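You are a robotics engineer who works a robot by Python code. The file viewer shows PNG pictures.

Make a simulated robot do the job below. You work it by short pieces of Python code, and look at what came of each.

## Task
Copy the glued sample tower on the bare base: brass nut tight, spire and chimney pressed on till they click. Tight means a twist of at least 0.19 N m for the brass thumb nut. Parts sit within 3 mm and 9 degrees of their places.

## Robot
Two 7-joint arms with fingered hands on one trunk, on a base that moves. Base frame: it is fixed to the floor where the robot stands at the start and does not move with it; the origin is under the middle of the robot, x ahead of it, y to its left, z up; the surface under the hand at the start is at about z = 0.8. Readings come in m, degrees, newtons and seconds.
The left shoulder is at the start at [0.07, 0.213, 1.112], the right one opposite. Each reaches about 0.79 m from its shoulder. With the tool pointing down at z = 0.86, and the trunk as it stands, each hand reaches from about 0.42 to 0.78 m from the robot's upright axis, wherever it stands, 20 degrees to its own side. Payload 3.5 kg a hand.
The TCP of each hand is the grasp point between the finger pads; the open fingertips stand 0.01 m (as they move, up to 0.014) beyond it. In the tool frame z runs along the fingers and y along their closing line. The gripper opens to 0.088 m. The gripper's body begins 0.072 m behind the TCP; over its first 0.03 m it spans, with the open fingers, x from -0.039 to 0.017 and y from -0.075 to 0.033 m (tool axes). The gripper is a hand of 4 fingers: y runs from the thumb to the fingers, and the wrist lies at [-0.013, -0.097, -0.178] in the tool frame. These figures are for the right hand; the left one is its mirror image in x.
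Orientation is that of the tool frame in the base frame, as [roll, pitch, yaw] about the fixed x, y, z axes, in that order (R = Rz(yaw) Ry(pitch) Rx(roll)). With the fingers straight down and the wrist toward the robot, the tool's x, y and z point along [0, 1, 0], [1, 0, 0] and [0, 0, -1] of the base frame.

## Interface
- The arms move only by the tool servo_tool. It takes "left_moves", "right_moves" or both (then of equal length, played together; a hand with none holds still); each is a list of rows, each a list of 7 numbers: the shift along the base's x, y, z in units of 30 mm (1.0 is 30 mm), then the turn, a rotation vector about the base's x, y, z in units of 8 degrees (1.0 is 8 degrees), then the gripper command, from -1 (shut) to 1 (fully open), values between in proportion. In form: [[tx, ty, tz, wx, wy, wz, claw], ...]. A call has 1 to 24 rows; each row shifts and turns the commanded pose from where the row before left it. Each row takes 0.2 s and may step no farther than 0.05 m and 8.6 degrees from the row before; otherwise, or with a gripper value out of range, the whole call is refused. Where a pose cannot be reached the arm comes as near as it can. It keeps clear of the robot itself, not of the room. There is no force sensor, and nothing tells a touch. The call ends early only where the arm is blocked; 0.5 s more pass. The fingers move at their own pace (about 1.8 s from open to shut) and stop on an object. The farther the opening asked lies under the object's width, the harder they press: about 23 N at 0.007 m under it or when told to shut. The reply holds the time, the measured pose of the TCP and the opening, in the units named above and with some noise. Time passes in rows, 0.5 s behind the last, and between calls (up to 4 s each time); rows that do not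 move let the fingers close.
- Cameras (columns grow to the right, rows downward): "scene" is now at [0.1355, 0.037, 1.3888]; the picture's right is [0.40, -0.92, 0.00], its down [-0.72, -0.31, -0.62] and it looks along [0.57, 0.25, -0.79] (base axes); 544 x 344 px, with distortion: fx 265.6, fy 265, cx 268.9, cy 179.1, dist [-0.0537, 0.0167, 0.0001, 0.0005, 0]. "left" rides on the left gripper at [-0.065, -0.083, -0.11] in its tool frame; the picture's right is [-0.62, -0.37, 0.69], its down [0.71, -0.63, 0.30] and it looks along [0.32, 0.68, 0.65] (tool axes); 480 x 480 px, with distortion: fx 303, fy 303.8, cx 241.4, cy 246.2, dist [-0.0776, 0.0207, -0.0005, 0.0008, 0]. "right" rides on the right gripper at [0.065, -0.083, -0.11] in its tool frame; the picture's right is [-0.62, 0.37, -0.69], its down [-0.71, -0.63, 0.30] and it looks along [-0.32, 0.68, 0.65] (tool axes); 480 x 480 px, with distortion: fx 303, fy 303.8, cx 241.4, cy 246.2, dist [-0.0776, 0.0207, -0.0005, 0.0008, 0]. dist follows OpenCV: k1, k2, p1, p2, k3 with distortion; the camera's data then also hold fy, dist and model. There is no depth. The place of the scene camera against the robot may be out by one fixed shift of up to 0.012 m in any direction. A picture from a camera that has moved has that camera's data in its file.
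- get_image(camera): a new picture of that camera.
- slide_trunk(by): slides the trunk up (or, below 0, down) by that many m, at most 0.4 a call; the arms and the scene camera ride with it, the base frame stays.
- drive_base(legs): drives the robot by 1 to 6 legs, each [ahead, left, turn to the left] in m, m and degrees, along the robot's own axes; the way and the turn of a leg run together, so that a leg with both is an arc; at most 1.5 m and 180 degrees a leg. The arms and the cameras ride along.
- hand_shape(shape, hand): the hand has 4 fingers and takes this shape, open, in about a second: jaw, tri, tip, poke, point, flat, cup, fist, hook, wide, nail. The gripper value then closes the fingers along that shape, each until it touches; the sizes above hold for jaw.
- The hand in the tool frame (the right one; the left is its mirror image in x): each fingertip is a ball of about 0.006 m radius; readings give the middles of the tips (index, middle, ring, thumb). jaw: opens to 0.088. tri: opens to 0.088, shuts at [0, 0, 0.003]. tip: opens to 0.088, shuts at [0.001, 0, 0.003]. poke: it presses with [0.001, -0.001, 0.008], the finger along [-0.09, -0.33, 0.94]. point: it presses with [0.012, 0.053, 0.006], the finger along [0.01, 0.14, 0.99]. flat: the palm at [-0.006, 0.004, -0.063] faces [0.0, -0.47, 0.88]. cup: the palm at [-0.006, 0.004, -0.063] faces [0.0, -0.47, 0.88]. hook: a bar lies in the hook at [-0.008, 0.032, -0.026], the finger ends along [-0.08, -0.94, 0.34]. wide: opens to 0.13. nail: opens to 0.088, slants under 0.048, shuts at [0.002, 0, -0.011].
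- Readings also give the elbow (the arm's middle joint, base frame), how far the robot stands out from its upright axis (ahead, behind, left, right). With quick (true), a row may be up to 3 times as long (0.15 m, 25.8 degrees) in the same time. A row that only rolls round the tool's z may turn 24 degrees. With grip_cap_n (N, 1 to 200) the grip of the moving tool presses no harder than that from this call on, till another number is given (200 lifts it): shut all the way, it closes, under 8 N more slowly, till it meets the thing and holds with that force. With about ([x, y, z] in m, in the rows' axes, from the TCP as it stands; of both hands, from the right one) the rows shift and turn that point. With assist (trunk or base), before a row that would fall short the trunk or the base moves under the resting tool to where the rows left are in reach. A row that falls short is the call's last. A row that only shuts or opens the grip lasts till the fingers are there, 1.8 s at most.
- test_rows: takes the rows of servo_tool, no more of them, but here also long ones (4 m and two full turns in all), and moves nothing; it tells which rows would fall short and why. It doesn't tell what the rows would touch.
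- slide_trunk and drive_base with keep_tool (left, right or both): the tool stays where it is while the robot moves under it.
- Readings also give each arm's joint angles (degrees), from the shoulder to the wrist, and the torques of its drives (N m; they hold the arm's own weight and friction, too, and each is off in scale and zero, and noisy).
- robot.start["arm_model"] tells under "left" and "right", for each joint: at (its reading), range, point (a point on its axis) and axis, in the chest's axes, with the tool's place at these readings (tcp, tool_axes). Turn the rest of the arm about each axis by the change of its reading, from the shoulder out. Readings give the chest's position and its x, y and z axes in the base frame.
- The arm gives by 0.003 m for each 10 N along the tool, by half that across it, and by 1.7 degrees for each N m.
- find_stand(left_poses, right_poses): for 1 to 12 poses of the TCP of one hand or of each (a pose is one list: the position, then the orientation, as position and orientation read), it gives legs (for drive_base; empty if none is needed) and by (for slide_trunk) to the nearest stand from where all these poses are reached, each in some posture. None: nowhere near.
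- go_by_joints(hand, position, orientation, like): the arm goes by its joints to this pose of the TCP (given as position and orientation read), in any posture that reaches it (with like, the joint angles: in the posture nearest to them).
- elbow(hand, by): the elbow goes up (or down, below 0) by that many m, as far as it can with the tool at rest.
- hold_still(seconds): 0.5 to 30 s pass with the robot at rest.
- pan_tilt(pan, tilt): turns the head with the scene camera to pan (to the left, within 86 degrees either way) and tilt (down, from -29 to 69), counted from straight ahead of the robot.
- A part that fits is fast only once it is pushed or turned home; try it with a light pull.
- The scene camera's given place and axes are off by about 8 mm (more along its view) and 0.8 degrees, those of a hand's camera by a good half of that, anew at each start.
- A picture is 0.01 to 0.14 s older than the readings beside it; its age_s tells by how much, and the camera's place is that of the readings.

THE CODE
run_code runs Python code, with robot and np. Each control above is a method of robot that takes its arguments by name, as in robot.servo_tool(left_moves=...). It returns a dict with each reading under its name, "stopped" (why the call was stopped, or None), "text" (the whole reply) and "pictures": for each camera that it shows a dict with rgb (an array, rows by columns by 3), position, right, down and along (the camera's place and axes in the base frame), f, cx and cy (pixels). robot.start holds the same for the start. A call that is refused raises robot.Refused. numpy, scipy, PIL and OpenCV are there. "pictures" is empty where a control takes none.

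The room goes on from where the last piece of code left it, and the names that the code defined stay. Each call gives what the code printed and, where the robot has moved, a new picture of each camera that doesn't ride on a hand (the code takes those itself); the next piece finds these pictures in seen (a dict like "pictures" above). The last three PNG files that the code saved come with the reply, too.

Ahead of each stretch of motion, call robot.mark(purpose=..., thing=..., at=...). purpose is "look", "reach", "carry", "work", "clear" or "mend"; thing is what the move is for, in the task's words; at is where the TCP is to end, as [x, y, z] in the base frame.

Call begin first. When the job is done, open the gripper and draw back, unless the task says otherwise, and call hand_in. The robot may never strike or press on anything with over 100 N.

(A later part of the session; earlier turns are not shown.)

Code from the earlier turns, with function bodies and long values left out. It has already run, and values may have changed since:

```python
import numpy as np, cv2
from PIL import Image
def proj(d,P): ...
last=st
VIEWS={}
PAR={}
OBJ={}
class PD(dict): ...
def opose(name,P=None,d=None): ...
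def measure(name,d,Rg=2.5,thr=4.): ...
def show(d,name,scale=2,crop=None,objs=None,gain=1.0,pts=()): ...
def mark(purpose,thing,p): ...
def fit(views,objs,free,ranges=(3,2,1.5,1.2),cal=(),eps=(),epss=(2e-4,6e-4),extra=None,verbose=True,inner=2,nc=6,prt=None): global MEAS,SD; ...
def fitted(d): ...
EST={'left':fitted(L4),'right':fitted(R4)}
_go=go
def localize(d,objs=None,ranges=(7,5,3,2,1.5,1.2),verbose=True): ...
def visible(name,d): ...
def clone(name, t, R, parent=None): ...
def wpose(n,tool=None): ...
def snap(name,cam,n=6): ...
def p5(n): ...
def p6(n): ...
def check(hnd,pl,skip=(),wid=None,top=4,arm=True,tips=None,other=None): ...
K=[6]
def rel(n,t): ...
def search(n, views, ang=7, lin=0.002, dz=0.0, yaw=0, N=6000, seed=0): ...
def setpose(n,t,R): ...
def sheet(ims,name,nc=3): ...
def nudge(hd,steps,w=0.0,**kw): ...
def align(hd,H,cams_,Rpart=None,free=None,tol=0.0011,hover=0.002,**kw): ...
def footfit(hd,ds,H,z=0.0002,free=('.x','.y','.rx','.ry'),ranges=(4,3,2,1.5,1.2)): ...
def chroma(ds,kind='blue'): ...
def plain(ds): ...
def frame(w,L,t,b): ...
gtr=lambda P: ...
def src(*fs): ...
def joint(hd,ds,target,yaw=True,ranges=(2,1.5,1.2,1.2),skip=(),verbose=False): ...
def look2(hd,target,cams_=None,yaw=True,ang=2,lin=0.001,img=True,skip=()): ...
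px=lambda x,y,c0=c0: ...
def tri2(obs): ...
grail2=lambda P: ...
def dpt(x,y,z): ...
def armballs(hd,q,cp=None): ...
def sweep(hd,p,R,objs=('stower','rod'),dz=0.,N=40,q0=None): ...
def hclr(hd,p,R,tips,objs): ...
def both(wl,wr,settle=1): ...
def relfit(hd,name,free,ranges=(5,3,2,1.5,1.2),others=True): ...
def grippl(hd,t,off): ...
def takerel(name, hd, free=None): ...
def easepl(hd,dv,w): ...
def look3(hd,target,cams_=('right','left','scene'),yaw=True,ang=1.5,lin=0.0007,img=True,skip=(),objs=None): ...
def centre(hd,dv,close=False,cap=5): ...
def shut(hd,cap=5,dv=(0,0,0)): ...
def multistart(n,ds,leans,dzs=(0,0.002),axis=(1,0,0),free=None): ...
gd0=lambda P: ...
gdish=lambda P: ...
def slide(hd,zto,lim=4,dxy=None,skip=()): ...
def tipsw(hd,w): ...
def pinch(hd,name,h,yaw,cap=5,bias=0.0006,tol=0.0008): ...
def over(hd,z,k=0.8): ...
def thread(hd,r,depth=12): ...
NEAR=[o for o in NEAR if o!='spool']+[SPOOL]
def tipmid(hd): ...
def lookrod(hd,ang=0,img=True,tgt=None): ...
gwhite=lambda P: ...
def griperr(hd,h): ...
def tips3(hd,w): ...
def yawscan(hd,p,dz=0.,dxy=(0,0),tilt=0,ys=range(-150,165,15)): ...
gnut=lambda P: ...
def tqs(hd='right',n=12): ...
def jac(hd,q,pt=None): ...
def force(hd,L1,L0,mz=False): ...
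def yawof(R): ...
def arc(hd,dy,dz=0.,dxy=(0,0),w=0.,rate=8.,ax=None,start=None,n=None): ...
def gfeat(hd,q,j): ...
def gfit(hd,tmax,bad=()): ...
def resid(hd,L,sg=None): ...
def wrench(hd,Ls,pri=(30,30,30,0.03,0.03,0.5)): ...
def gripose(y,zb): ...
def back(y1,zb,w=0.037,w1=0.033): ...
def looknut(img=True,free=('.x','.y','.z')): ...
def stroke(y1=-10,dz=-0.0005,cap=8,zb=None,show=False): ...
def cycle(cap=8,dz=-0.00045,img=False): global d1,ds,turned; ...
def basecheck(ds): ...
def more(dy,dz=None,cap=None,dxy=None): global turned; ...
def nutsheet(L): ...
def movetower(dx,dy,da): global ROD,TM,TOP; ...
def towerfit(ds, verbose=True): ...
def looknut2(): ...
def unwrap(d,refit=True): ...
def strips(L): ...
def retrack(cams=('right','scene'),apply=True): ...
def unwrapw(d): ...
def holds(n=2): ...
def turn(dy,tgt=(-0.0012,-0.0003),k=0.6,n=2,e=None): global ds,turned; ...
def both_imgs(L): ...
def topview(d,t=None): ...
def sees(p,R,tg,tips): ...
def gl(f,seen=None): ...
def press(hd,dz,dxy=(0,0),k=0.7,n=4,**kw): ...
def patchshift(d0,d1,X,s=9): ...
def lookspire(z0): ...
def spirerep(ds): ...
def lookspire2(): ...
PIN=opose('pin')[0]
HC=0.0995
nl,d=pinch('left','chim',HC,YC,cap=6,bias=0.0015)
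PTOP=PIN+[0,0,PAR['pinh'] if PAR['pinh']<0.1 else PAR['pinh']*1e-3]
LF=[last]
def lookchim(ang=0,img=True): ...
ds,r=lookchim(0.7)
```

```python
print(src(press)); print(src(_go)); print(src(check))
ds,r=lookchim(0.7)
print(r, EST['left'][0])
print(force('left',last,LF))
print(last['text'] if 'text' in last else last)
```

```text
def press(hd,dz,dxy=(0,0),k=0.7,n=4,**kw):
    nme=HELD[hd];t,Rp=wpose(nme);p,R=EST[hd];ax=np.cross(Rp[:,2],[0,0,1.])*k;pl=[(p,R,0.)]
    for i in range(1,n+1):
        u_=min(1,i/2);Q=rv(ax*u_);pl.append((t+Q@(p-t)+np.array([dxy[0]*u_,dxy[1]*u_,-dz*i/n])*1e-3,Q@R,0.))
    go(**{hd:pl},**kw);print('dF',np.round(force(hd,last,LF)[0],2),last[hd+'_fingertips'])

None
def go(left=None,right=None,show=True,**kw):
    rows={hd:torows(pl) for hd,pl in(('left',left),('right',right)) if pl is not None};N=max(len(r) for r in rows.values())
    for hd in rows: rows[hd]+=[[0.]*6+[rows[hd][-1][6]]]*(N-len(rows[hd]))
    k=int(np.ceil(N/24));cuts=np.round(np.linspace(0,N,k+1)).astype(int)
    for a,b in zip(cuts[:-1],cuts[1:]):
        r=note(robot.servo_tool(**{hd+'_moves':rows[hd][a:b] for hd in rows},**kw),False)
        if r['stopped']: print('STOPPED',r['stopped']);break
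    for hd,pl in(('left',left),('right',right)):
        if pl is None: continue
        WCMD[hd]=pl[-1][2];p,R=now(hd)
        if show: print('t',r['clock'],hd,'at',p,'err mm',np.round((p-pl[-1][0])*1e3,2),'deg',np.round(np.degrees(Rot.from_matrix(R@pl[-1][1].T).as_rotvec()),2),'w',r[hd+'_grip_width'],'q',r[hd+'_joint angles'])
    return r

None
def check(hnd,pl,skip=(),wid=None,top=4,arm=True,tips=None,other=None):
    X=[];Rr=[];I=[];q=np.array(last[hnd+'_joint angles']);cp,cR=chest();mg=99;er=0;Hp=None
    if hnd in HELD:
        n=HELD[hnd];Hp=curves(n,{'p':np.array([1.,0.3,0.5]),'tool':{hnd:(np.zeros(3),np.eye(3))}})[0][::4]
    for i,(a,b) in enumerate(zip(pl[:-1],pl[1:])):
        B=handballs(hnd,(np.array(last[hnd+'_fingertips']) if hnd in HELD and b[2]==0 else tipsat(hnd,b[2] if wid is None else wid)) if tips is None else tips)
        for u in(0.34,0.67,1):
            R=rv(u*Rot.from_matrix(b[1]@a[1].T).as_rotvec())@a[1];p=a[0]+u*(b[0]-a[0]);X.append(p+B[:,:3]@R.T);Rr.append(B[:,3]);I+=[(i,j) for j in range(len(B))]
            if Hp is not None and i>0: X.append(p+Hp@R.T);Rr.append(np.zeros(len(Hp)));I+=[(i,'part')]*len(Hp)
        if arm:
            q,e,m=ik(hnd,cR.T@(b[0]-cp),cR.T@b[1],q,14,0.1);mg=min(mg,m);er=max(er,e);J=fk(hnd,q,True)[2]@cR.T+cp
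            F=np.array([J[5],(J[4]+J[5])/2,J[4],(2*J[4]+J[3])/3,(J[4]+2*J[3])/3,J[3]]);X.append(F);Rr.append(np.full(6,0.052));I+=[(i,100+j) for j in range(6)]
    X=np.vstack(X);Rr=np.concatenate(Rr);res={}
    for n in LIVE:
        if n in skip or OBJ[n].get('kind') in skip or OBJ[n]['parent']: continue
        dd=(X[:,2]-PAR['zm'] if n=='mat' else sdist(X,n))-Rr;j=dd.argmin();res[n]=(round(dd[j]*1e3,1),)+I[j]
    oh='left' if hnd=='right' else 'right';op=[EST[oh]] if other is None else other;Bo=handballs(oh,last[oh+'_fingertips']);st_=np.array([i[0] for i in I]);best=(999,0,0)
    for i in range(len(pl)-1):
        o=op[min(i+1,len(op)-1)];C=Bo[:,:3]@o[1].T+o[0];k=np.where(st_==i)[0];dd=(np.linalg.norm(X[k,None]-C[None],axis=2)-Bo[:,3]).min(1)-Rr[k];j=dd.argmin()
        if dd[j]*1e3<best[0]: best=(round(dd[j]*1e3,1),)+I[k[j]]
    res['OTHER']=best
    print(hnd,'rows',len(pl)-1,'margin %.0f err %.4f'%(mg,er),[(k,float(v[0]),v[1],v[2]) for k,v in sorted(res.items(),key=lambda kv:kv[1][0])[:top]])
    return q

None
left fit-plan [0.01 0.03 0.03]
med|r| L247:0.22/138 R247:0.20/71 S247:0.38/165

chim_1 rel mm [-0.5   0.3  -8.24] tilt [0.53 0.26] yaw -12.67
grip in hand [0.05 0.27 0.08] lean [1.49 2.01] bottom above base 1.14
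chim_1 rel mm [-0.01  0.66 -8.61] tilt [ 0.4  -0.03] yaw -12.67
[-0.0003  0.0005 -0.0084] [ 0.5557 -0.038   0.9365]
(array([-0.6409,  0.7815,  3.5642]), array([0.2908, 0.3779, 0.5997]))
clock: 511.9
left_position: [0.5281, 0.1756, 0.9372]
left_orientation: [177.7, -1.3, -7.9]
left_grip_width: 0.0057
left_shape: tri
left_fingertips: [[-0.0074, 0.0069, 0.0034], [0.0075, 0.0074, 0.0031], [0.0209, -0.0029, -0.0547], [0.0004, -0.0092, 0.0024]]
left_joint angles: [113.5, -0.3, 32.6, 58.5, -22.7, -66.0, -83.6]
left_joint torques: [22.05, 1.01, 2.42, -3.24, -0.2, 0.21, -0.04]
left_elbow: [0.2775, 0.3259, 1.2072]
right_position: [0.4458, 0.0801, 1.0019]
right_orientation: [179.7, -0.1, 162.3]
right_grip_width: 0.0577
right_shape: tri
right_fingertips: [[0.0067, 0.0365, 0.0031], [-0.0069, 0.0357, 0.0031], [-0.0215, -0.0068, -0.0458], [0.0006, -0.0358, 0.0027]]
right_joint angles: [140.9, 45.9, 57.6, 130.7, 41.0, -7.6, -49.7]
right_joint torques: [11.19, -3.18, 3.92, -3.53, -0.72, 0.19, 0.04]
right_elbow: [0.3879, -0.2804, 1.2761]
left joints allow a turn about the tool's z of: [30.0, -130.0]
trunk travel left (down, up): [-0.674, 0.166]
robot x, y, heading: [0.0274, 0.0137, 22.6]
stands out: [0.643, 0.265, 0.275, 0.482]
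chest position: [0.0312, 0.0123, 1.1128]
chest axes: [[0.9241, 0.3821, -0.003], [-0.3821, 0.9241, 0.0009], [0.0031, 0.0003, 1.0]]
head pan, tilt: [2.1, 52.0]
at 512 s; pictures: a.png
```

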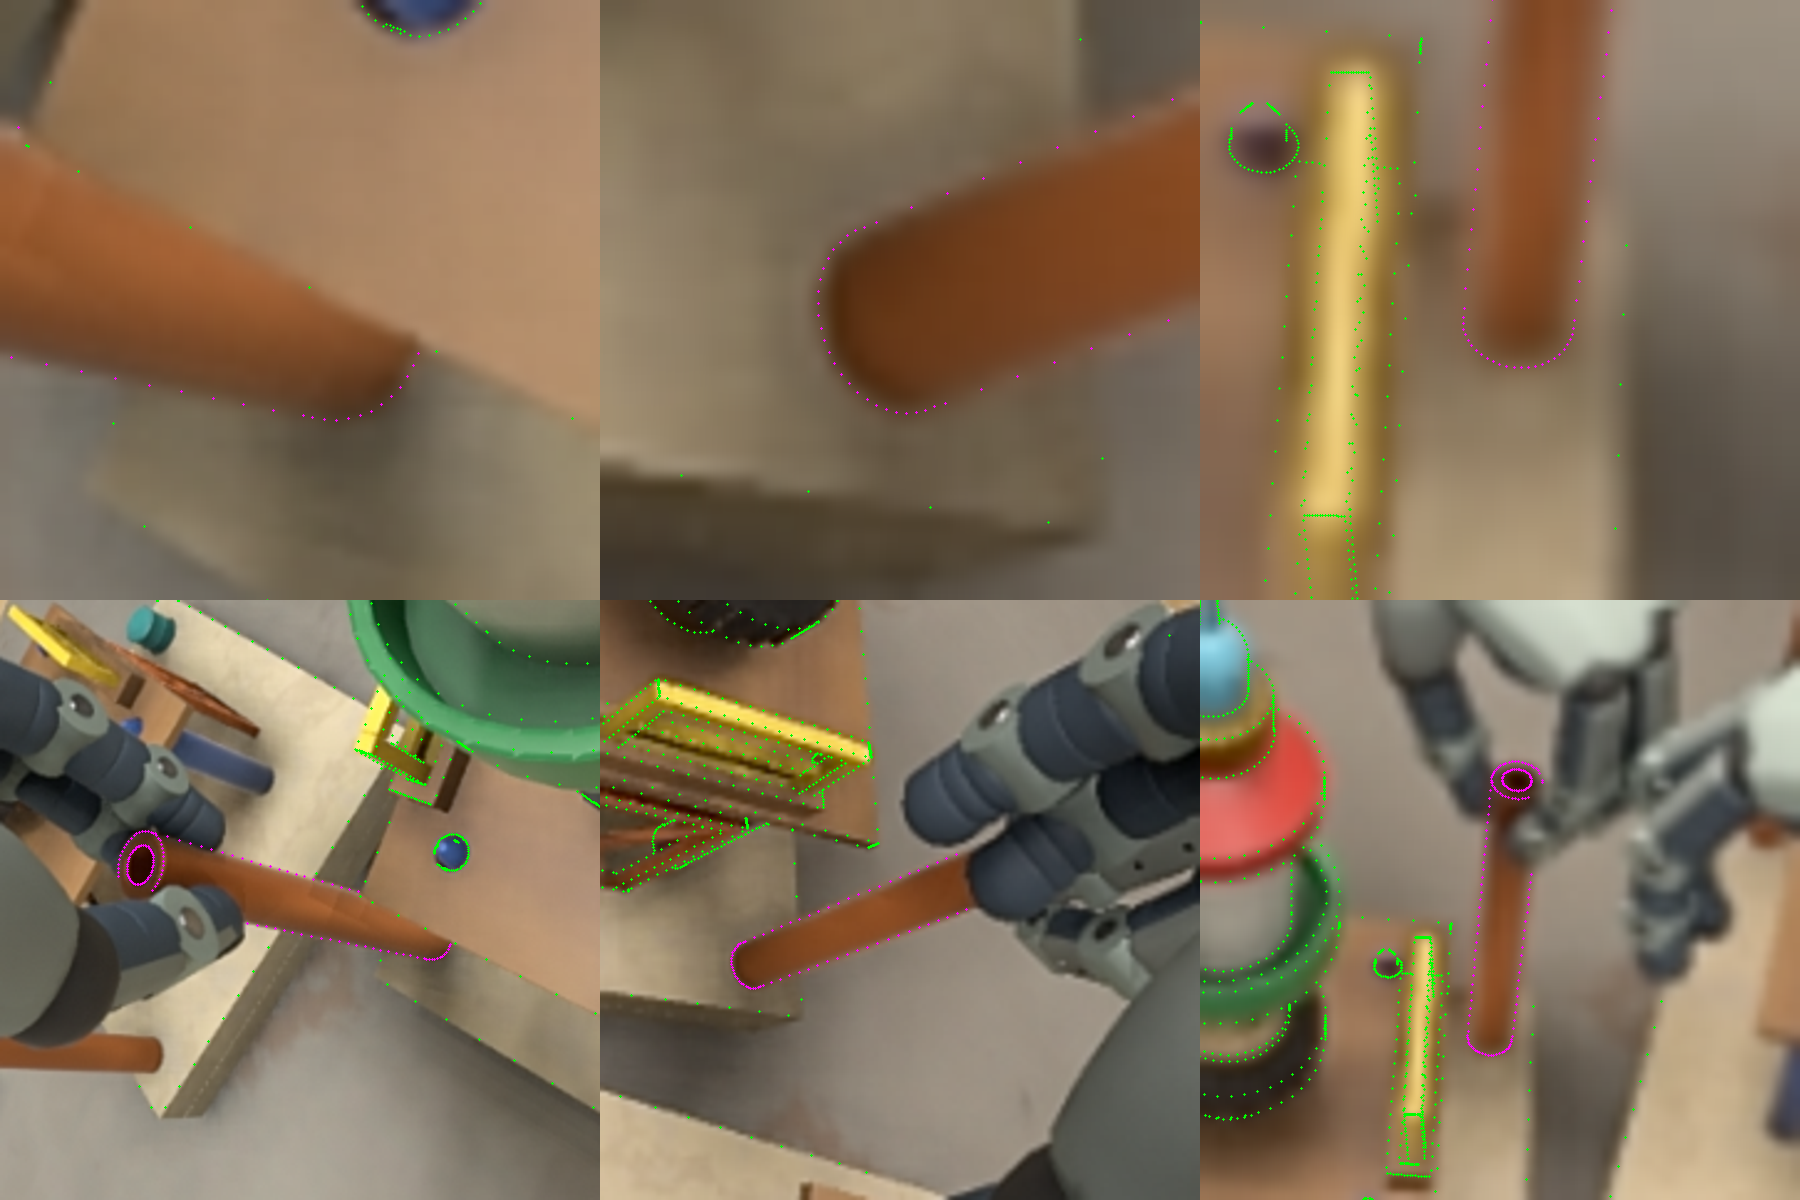

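```python
mark('work','chimney',EST['left'][0]+[0,0,-0.001])
nudge('left',[(0,0.2,-1.75)]*4,grip_cap_n=14)
print(force('left',last,LF), last['left_fingertips'])
ds,r=lookchim(0.7)
print(r, EST['left'][0])
```

```text
t 513.0 left at [ 0.5546 -0.0403  0.9338] err mm [-1.13 -3.08  4.34] deg [-0.17 -0.36 -0.07] w 0.0064 q [113.1, -0.4, 32.3, 58.3, -22.9, -65.7, -83.9]
(array([ 0.1829,  1.9821, 12.3529]), array([0.2886, 0.3782, 0.5999])) [[-0.0074, 0.0069, 0.0034], [0.0083, 0.0076, 0.0022], [0.0209, -0.0029, -0.0547], [0.0011, -0.0101, 0.0011]]
left fit-plan [-0.88 -0.69  4.01]
med|r| L248:0.23/124 R248:0.25/44 S248:0.31/135

chim_1 rel mm [-0.46  0.18 -9.61] tilt [0.26 0.09] yaw -12.73
grip in hand [ 0.76  0.57 -1.51] lean [1.74 2.38] bottom above base -0.23
chim_1 rel mm [ 0.8   0.65 -9.27] tilt [-0.13 -0.13] yaw -12.73
[ 0.0002  0.0004 -0.0094] [ 0.5549 -0.0379  0.9335]
at 513 s; pictures: scene, a.png
```

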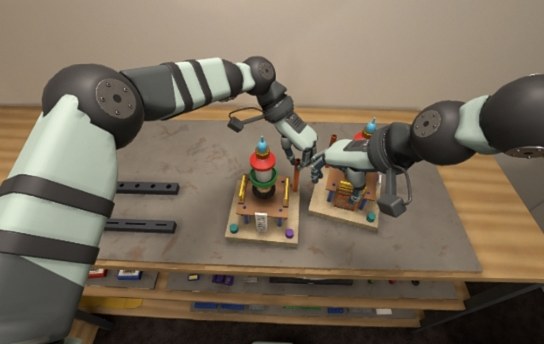

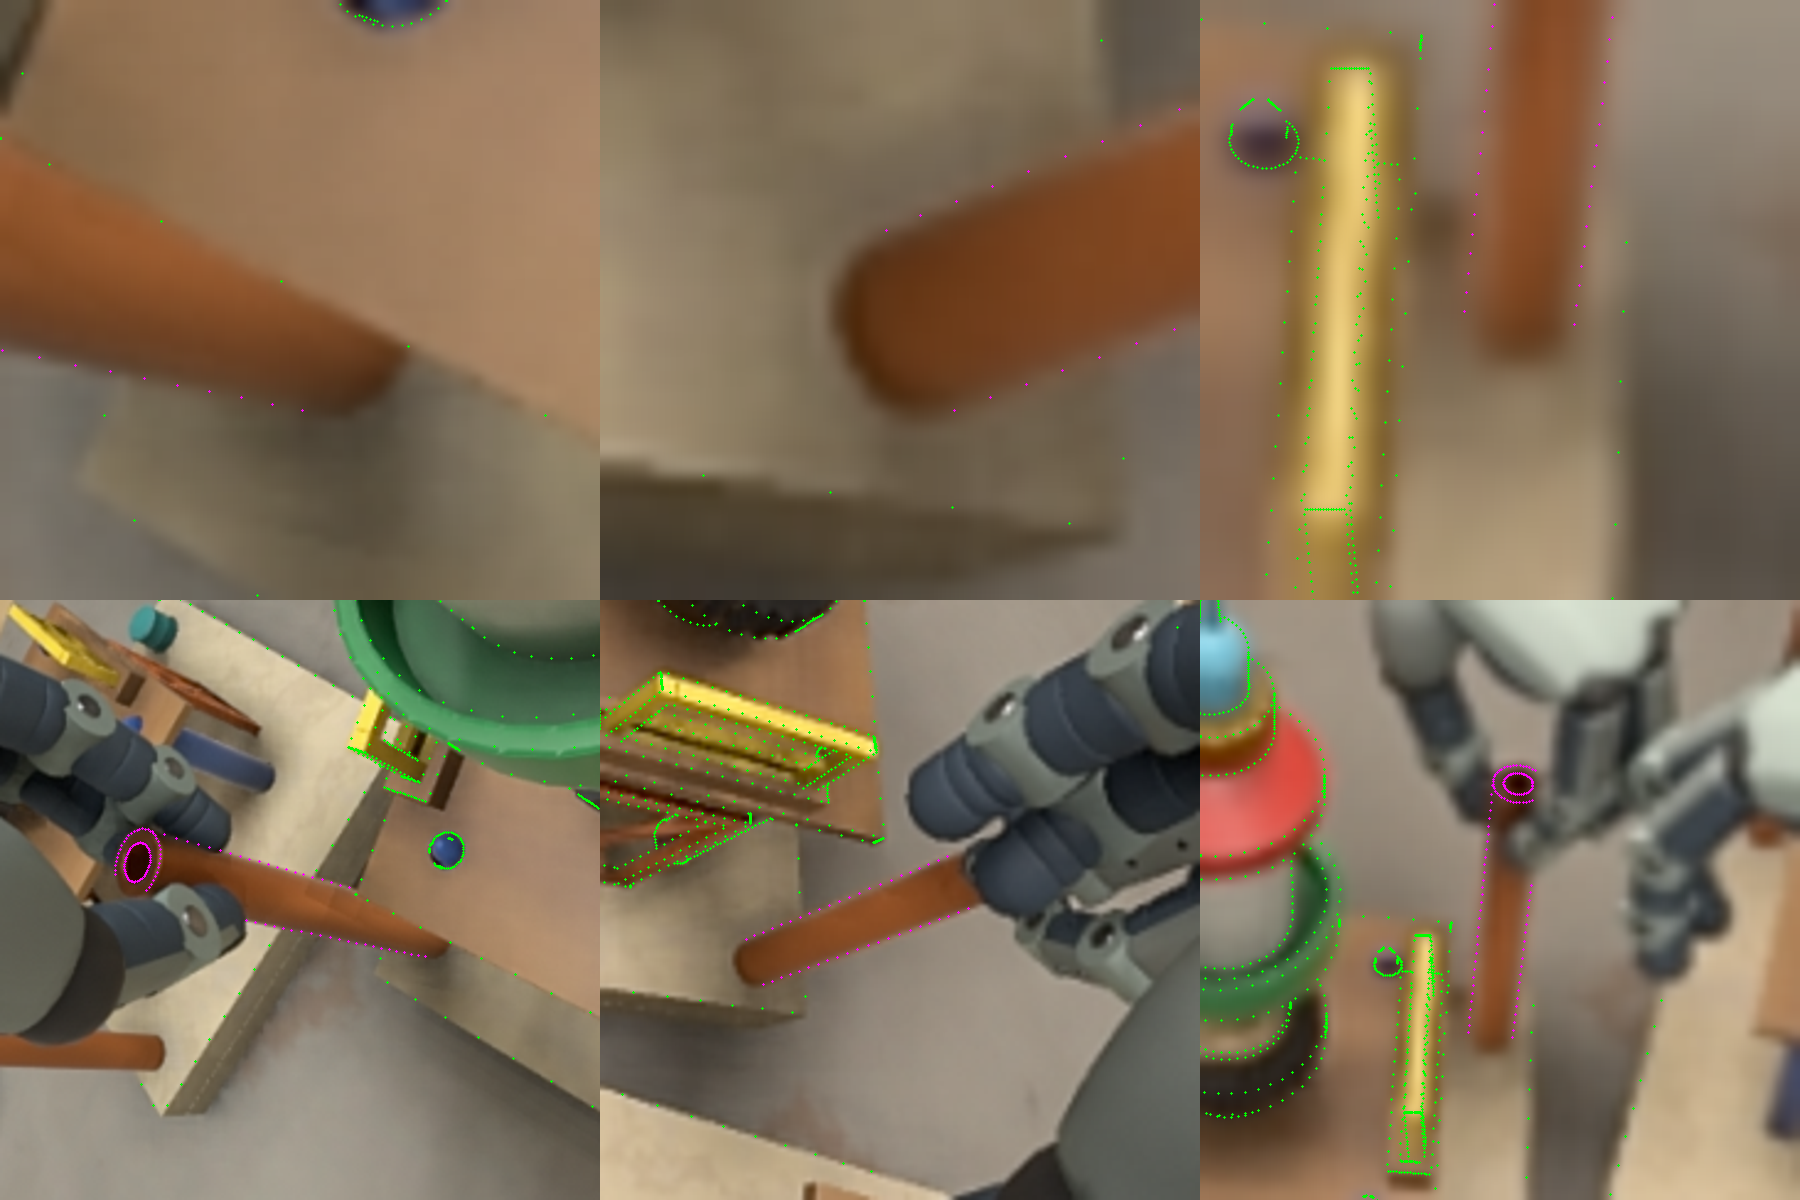

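```python
nudge('left',[(0,0.1,-1.7)]*3,grip_cap_n=16)
print(force('left',last,LF), last['left_fingertips'])
ds,r=lookchim(0.7)
print(r, EST['left'][0])
```

```text
t 514.0 left at [ 0.5554 -0.0406  0.9284] err mm [ 0.58 -3.    0.07] deg [ 0.07 -0.07 -0.03] w 0.0054 q [112.5, -0.5, 32.0, 58.1, -23.1, -65.3, -84.2]
(array([ 1.0727, -0.5968, 10.222 ]), array([0.2873, 0.3787, 0.5995])) [[-0.0081, 0.0066, 0.0029], [0.0074, 0.0056, 0.0012], [0.0209, -0.0029, -0.0547], [0.0029, -0.0094, 0.002]]
left fit-plan [ 0.94 -0.82 -0.19]
med|r| L249:0.34/87 R249:0.32/42 S249:0.30/134

chim_1 rel mm [ -0.55   0.3  -11.64] tilt [0.34 0.02] yaw -12.74
grip in hand [-0.19  0.72 -4.8 ] lean [1.79 2.43] bottom above base -2.25
chim_1 rel mm [  0.39   0.6  -10.37] tilt [ 0.04 -0.11] yaw -12.74
[-0.0001  0.0005 -0.011 ] [ 0.5558 -0.0384  0.9282]
at 514 s; pictures: scene, a.png
```

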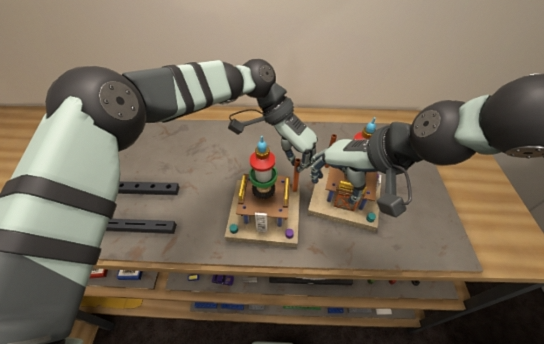

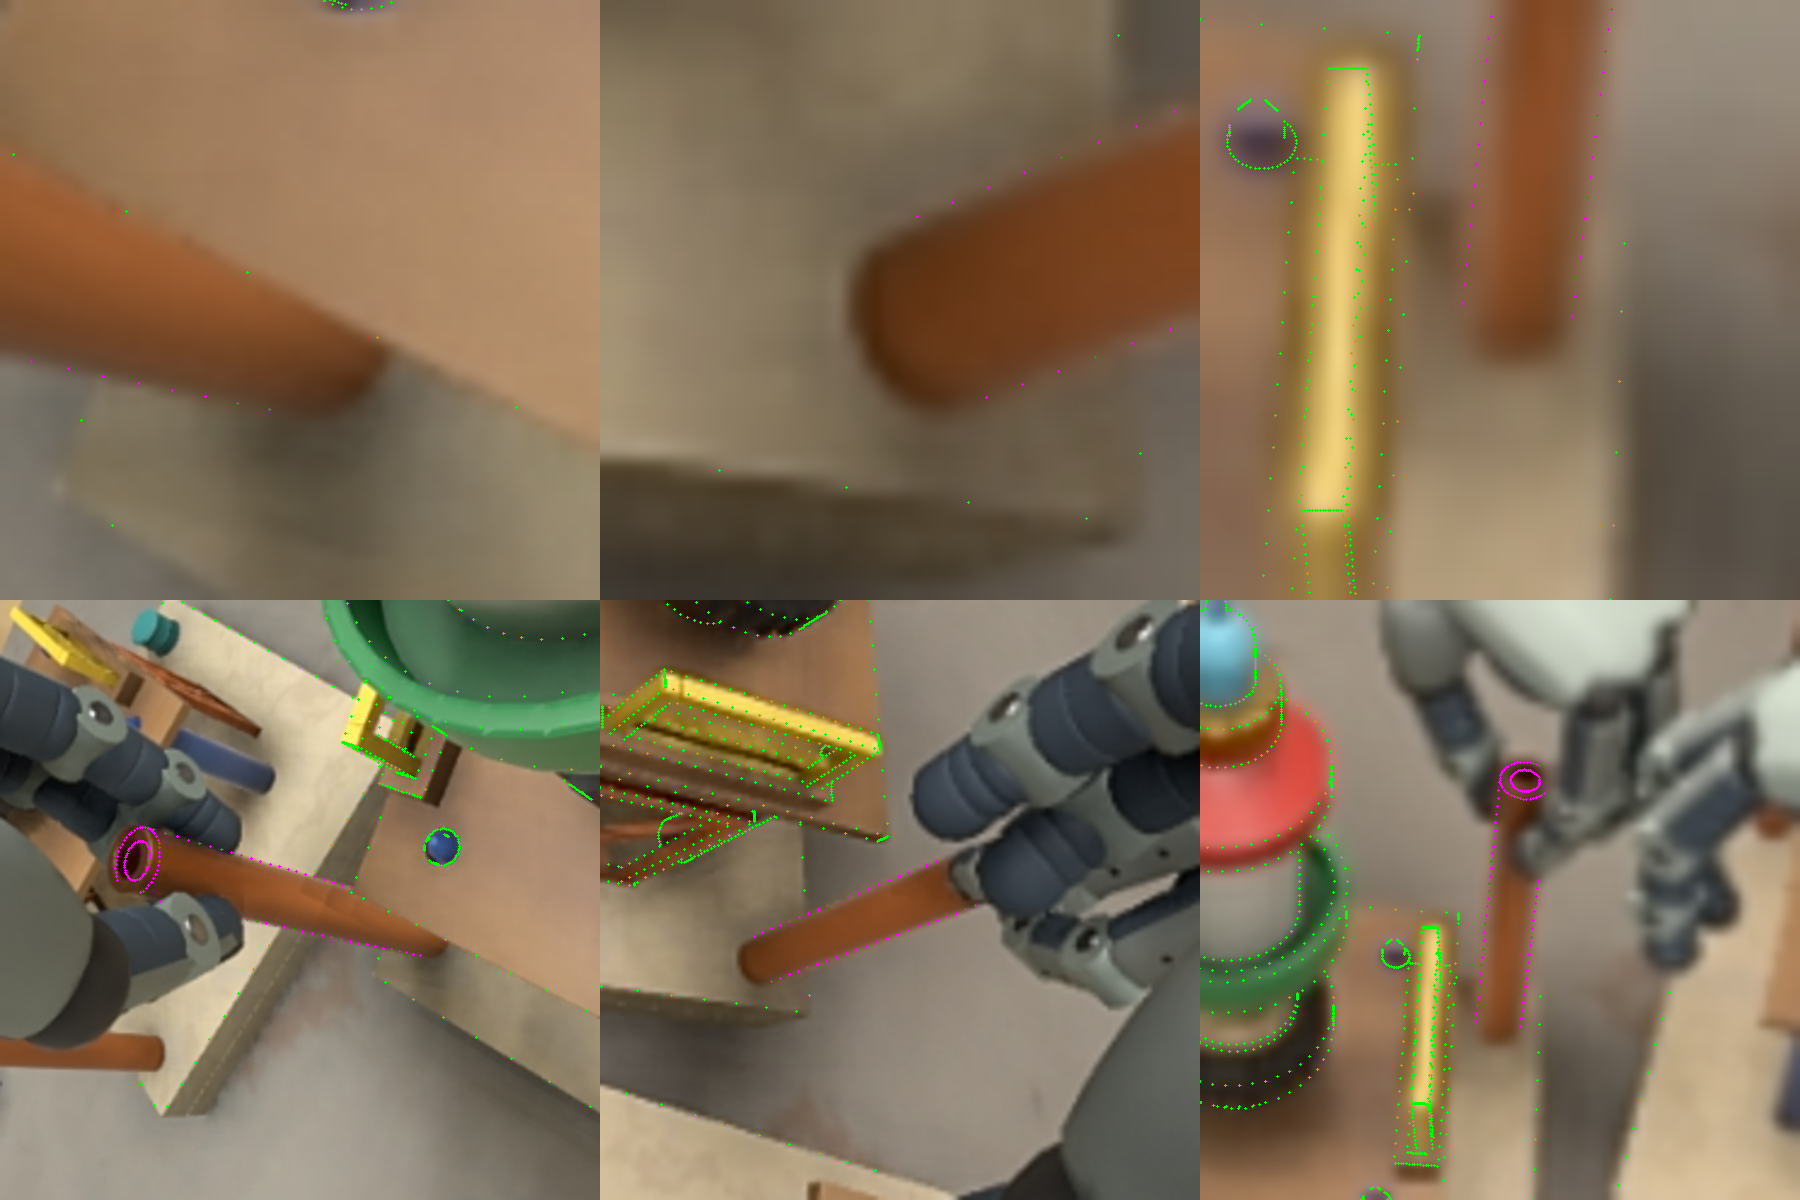

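```python
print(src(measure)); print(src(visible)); print([k for k in VIEWS if k[1:].isdigit() and int(k[1:])>=240])
ims=[]
for c in 'RL':
  for k in (247,248,249):
    d=VIEWS[c+str(k)]
    uv=proj(d,np.array([PIN]))[0];s=16 if c=='R' else 20
    x0,y0=uv[0]-s,uv[1]-s;z=300/s
    M=np.array([[1/z,0,x0],[0,1/z,y0]])
    im=cv2.warpAffine(d['rgb'].astype(np.float32),M,(600,600),flags=cv2.INTER_CUBIC|cv2.WARP_INVERSE_MAP)
    im=np.clip(im*1.6,0,255).astype(np.uint8)
    th=np.linspace(0,2*np.pi,60)
    for dz,col in((0,(0,255,0)),(0.002,(255,0,255))):
        X=np.array(PIN)+np.c_[0.0055*np.cos(th),0.0055*np.sin(th),0*th+dz]
        for u in (proj(d,X)-[x0,y0])*z: cv2.circle(im,(int(u[0]),int(u[1])),1,col,-1)
    ims.append(Image.fromarray(im))
sheet(ims,'a.png',3)
print({k:v for k,v in PAR.items() if k.startswith('ch')})
```

```text
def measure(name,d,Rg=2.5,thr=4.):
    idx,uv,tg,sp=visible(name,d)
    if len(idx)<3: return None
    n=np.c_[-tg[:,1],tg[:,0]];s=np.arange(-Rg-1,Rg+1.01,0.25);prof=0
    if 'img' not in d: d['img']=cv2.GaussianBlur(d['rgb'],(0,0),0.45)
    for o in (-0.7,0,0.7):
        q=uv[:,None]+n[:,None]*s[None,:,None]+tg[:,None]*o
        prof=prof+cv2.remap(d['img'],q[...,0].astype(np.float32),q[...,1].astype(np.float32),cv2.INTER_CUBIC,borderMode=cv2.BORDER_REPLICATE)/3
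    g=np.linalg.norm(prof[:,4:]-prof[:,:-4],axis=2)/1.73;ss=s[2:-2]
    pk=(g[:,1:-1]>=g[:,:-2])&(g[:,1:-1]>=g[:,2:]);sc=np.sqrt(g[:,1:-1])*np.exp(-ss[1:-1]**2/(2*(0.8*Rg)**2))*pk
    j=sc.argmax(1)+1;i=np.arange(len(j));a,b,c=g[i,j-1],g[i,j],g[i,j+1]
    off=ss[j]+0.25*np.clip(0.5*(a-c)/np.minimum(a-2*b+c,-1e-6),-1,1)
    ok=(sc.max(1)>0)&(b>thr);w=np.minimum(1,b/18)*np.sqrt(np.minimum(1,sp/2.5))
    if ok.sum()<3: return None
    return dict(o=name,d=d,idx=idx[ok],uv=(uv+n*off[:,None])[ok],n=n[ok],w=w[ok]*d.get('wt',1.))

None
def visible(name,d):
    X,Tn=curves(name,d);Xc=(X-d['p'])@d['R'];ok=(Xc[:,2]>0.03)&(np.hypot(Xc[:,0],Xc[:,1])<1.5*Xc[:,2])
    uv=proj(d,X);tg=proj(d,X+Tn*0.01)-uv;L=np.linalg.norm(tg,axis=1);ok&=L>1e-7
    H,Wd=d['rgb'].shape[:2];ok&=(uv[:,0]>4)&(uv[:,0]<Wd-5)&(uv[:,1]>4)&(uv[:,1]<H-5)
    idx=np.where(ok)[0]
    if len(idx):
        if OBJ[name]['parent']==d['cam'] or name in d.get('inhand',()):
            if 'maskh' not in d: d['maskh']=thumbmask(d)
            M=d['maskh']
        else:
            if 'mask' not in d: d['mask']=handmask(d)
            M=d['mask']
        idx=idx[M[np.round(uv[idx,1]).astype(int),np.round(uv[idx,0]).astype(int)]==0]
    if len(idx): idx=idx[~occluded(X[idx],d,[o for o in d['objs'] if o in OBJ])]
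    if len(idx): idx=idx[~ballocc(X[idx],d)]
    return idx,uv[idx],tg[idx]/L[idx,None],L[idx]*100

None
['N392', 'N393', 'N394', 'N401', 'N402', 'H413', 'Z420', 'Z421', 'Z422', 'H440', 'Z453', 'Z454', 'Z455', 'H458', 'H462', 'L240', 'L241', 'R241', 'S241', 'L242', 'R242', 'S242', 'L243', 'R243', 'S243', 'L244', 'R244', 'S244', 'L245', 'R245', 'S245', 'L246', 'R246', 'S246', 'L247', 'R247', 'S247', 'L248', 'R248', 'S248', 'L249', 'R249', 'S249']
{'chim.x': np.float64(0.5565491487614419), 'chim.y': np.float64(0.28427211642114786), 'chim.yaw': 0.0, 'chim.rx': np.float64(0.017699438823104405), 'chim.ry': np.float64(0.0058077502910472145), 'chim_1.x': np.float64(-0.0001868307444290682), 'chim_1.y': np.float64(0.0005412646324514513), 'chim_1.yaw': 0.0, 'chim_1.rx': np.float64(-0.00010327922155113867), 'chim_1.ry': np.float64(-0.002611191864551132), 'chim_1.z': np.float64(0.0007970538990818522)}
at 514 s; pictures: a.png
```

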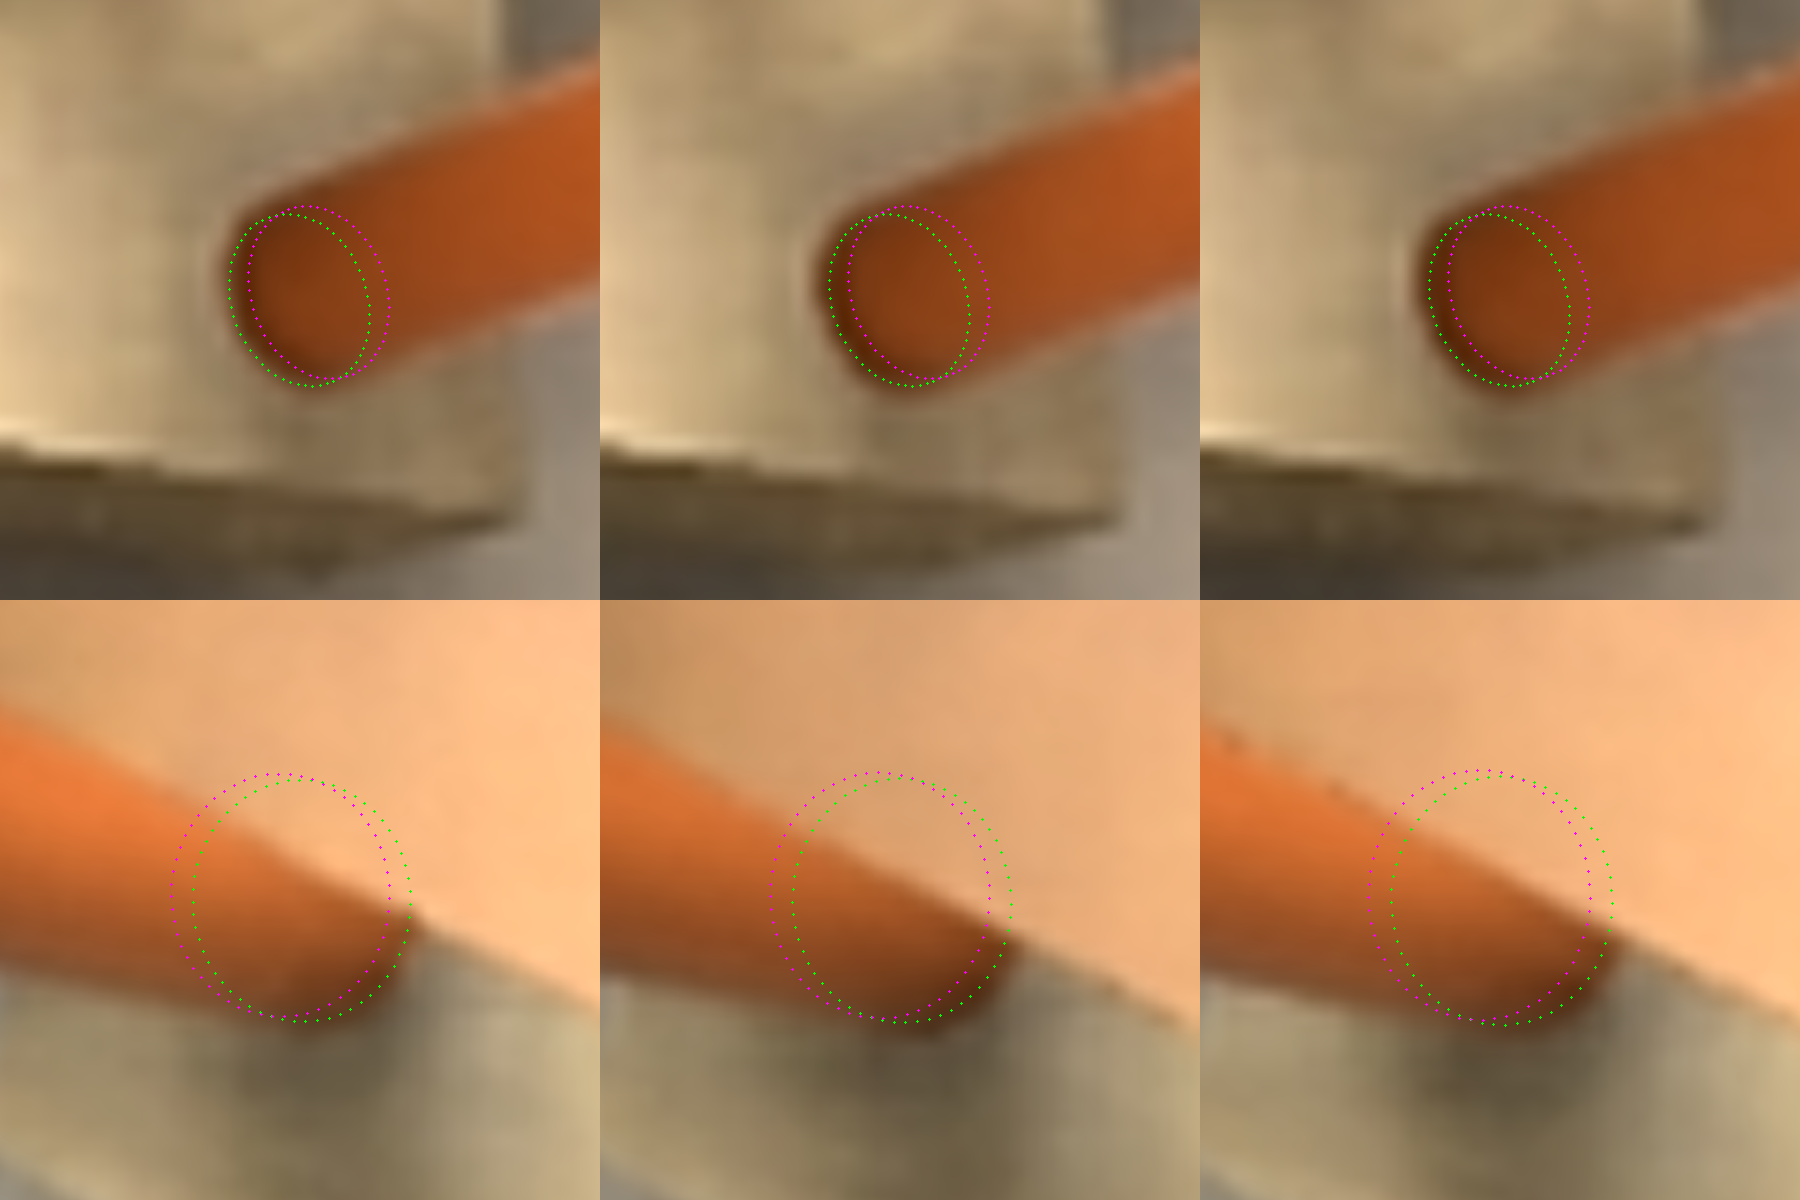

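```python
G=OBJ[nl]['geo'](PD()); print(G)
def chimfit(k,z0=0.0006,cams='LRS'):
    ds_=[VIEWS[c+str(k)] for c in cams]
    n=clone(nl,np.array(PIN)+[0,0,z0],np.eye(3))
    sv=[]
    for d in ds_:
        sv.append(d['objs']); d['objs']=[o for o in d['objs'] if o not in(nl,'base','mat')]+[n]
    fit(ds_,[n],p5(n),ranges=(3,2,1.5,1.2,1.2),prt=[n+'.z']);rel(n,np.array(PIN))
    for d,s in zip(ds_,sv): d['objs']=s
    return n
for k in (247,248,249):
    for cams in ('LRS','RS','L'):
        print(k,cams); n_=chimfit(k,cams=cams)
```

```text
[('rev', 0, 0, [(np.float64(0.006374157002136716), 0), (np.float64(0.006374157002136716), 0.06), (np.float64(0.006374157002136716), np.float64(0.10954537841519742))], (1,)), ('circ', 0, 0, np.float64(0.10954537841519742), np.float64(0.003675869646304173))]
247 LRS
med|r| L247:0.18/49 R247:0.22/71 S247:0.28/162
chim_2.z=1.00(0.27)
chim_2 rel mm [-0.7   0.47  1.6 ] tilt [0.76 0.05] yaw -0.00
247 RS
med|r| R247:0.20/71 S247:0.34/161
chim_3.z=-0.21(0.70)
chim_3 rel mm [0.3  0.76 0.39] tilt [ 0.1  -0.13] yaw 0.00
247 L
med|r| L247:0.17/47
chim_4.z=3.83(3.90)
chim_4 rel mm [-0.95  1.97  4.43] tilt [ 1.12 -1.97] yaw 0.02
248 LRS
med|r| L248:0.15/48 R248:0.19/70 S248:0.31/164
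chim_5.z=-0.10(0.25)
chim_5 rel mm [-0.56  0.28  0.5 ] tilt [ 0.38 -0.02] yaw 0.00
248 RS
med|r| R248:0.21/70 S248:0.35/165
chim_6.z=-1.24(0.70)
chim_6 rel mm [ 0.45  0.49 -0.64] tilt [0.31 0.06] yaw -0.00
248 L
med|r| L248:0.12/44
chim_7.z=4.50(4.21)
chim_7 rel mm [-1.11  2.88  5.1 ] tilt [ 0.94 -2.53] yaw 0.02
249 LRS
med|r| L249:0.16/44 R249:0.20/67 S249:0.26/158
chim_8.z=-0.11(0.25)
chim_8 rel mm [-0.49  0.24  0.49] tilt [0.3  0.05] yaw -0.00
249 RS
med|r| R249:0.22/68 S249:0.21/160
chim_9.z=-0.71(0.69)
chim_9 rel mm [-0.03  0.34 -0.11] tilt [0.62 0.17] yaw -0.00
249 L
med|r| L249:0.11/42
chim_10.z=5.42(4.19)
chim_10 rel mm [-1.09  3.41  6.02] tilt [ 1.   -3.71] yaw 0.03
at 514 s; pictures: none, as the robot has not moved
```

```python
r0=robot.get_image('right')
print('before',force('left',r0,LF)[0] if 'left_joint torques' in r0 else list(r0), r0.get('left_fingertips'))
mark('work','chimney',EST['left'][0]+[0,0,0.004])
nudge('left',[(0,-0.1,1.5)]*3,grip_cap_n=12)
print(force('left',last,LF), last['left_fingertips'])
```

```text
Traceback (most recent call last):
  File "code305", line 2, in <module>
    r0=robot.get_image('right')
TypeError: Robot.__getattr__.<locals>.call() takes 0 positional arguments but 1 was given
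at 514 s; pictures: none, as the robot has not moved
```

```python
r0=robot.get_image(camera='right')
print('before',force('left',r0,LF)[0] if 'left_joint torques' in r0 else list(r0), r0.get('left_fingertips'))
mark('work','chimney',EST['left'][0]+[0,0,0.004])
nudge('left',[(0,-0.1,1.5)]*3,grip_cap_n=12)
print(force('left',last,LF), last['left_fingertips'])
```

```text
before ['stopped', 'text', 'taken', 'pictures'] None
t 514.9 left at [ 0.5562 -0.0404  0.9289] err mm [ 0.42 -1.65 -3.76] deg [0.22 0.09 0.22] w 0.0053 q [112.8, -0.5, 32.1, 58.3, -23.0, -65.4, -83.9]
(array([ 2.6432, -0.487 ,  3.3876]), array([0.2887, 0.3779, 0.5997])) [[-0.0098, 0.0077, 0.0029], [0.0069, 0.0059, 0.0022], [0.0209, -0.0029, -0.0547], [0.0018, -0.0082, 0.0008]]
at 515 s; pictures: scene
```

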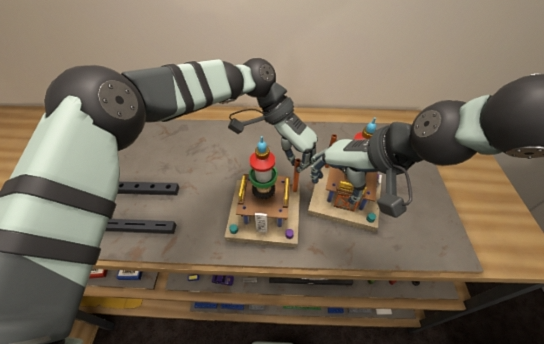

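```python
def footpics(ks,name='a.png'):
    ims=[]
    for c in 'RL':
      for k in ks:
        d=VIEWS[c+str(k)]
        uv=proj(d,np.array([PIN]))[0];s=16 if c=='R' else 20
        x0,y0=uv[0]-s,uv[1]-s;z=300/s
        M=np.array([[1/z,0,x0],[0,1/z,y0]])
        im=cv2.warpAffine(d['rgb'].astype(np.float32),M,(600,600),flags=cv2.INTER_CUBIC|cv2.WARP_INVERSE_MAP)
        im=np.clip(im*1.6,0,255).astype(np.uint8)
        th=np.linspace(0,2*np.pi,60)
        for dz,col in((0,(0,255,0)),):
            X=np.array(PIN)+np.c_[0.00637*np.cos(th),0.00637*np.sin(th),0*th+dz]
            for u in (proj(d,X)-[x0,y0])*z: cv2.circle(im,(int(u[0]),int(u[1])),1,col,-1)
        ims.append(Image.fromarray(im))
    sheet(ims,name,len(ks))
setpose(nl,*(lambda p,R:(R.T@(np.array(PIN)+[0,0,0.0006]-p),R.T))(*EST['left']))
ds,r=lookchim(0)
n_=chimfit(K[0]); footpics((247,249,K[0]),'b.png'); print(EST['left'][0])
```

```text
left fit-plan [ 0.82  0.21 -4.21]
med|r| L250:0.36/84 R250:0.28/42 S250:0.39/135

chim_1 rel mm [ -0.63   0.29 -11.86] tilt [0.31 0.1 ] yaw 0.11
grip in hand [-1.15  0.99 -4.3 ] lean [1.54 2.39] bottom above base -2.47
chim_1 rel mm [ 0.39  0.67 -9.34] tilt [-0.15 -0.12] yaw 0.11
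med|r| L250:0.22/47 R250:0.18/67 S250:0.32/159
chim_11.z=-0.02(0.24)
chim_11 rel mm [-0.53  0.27  0.58] tilt [0.22 0.09] yaw -0.00
[ 0.5566 -0.0385  0.9285]
at 515 s; pictures: a.png, b.png
```

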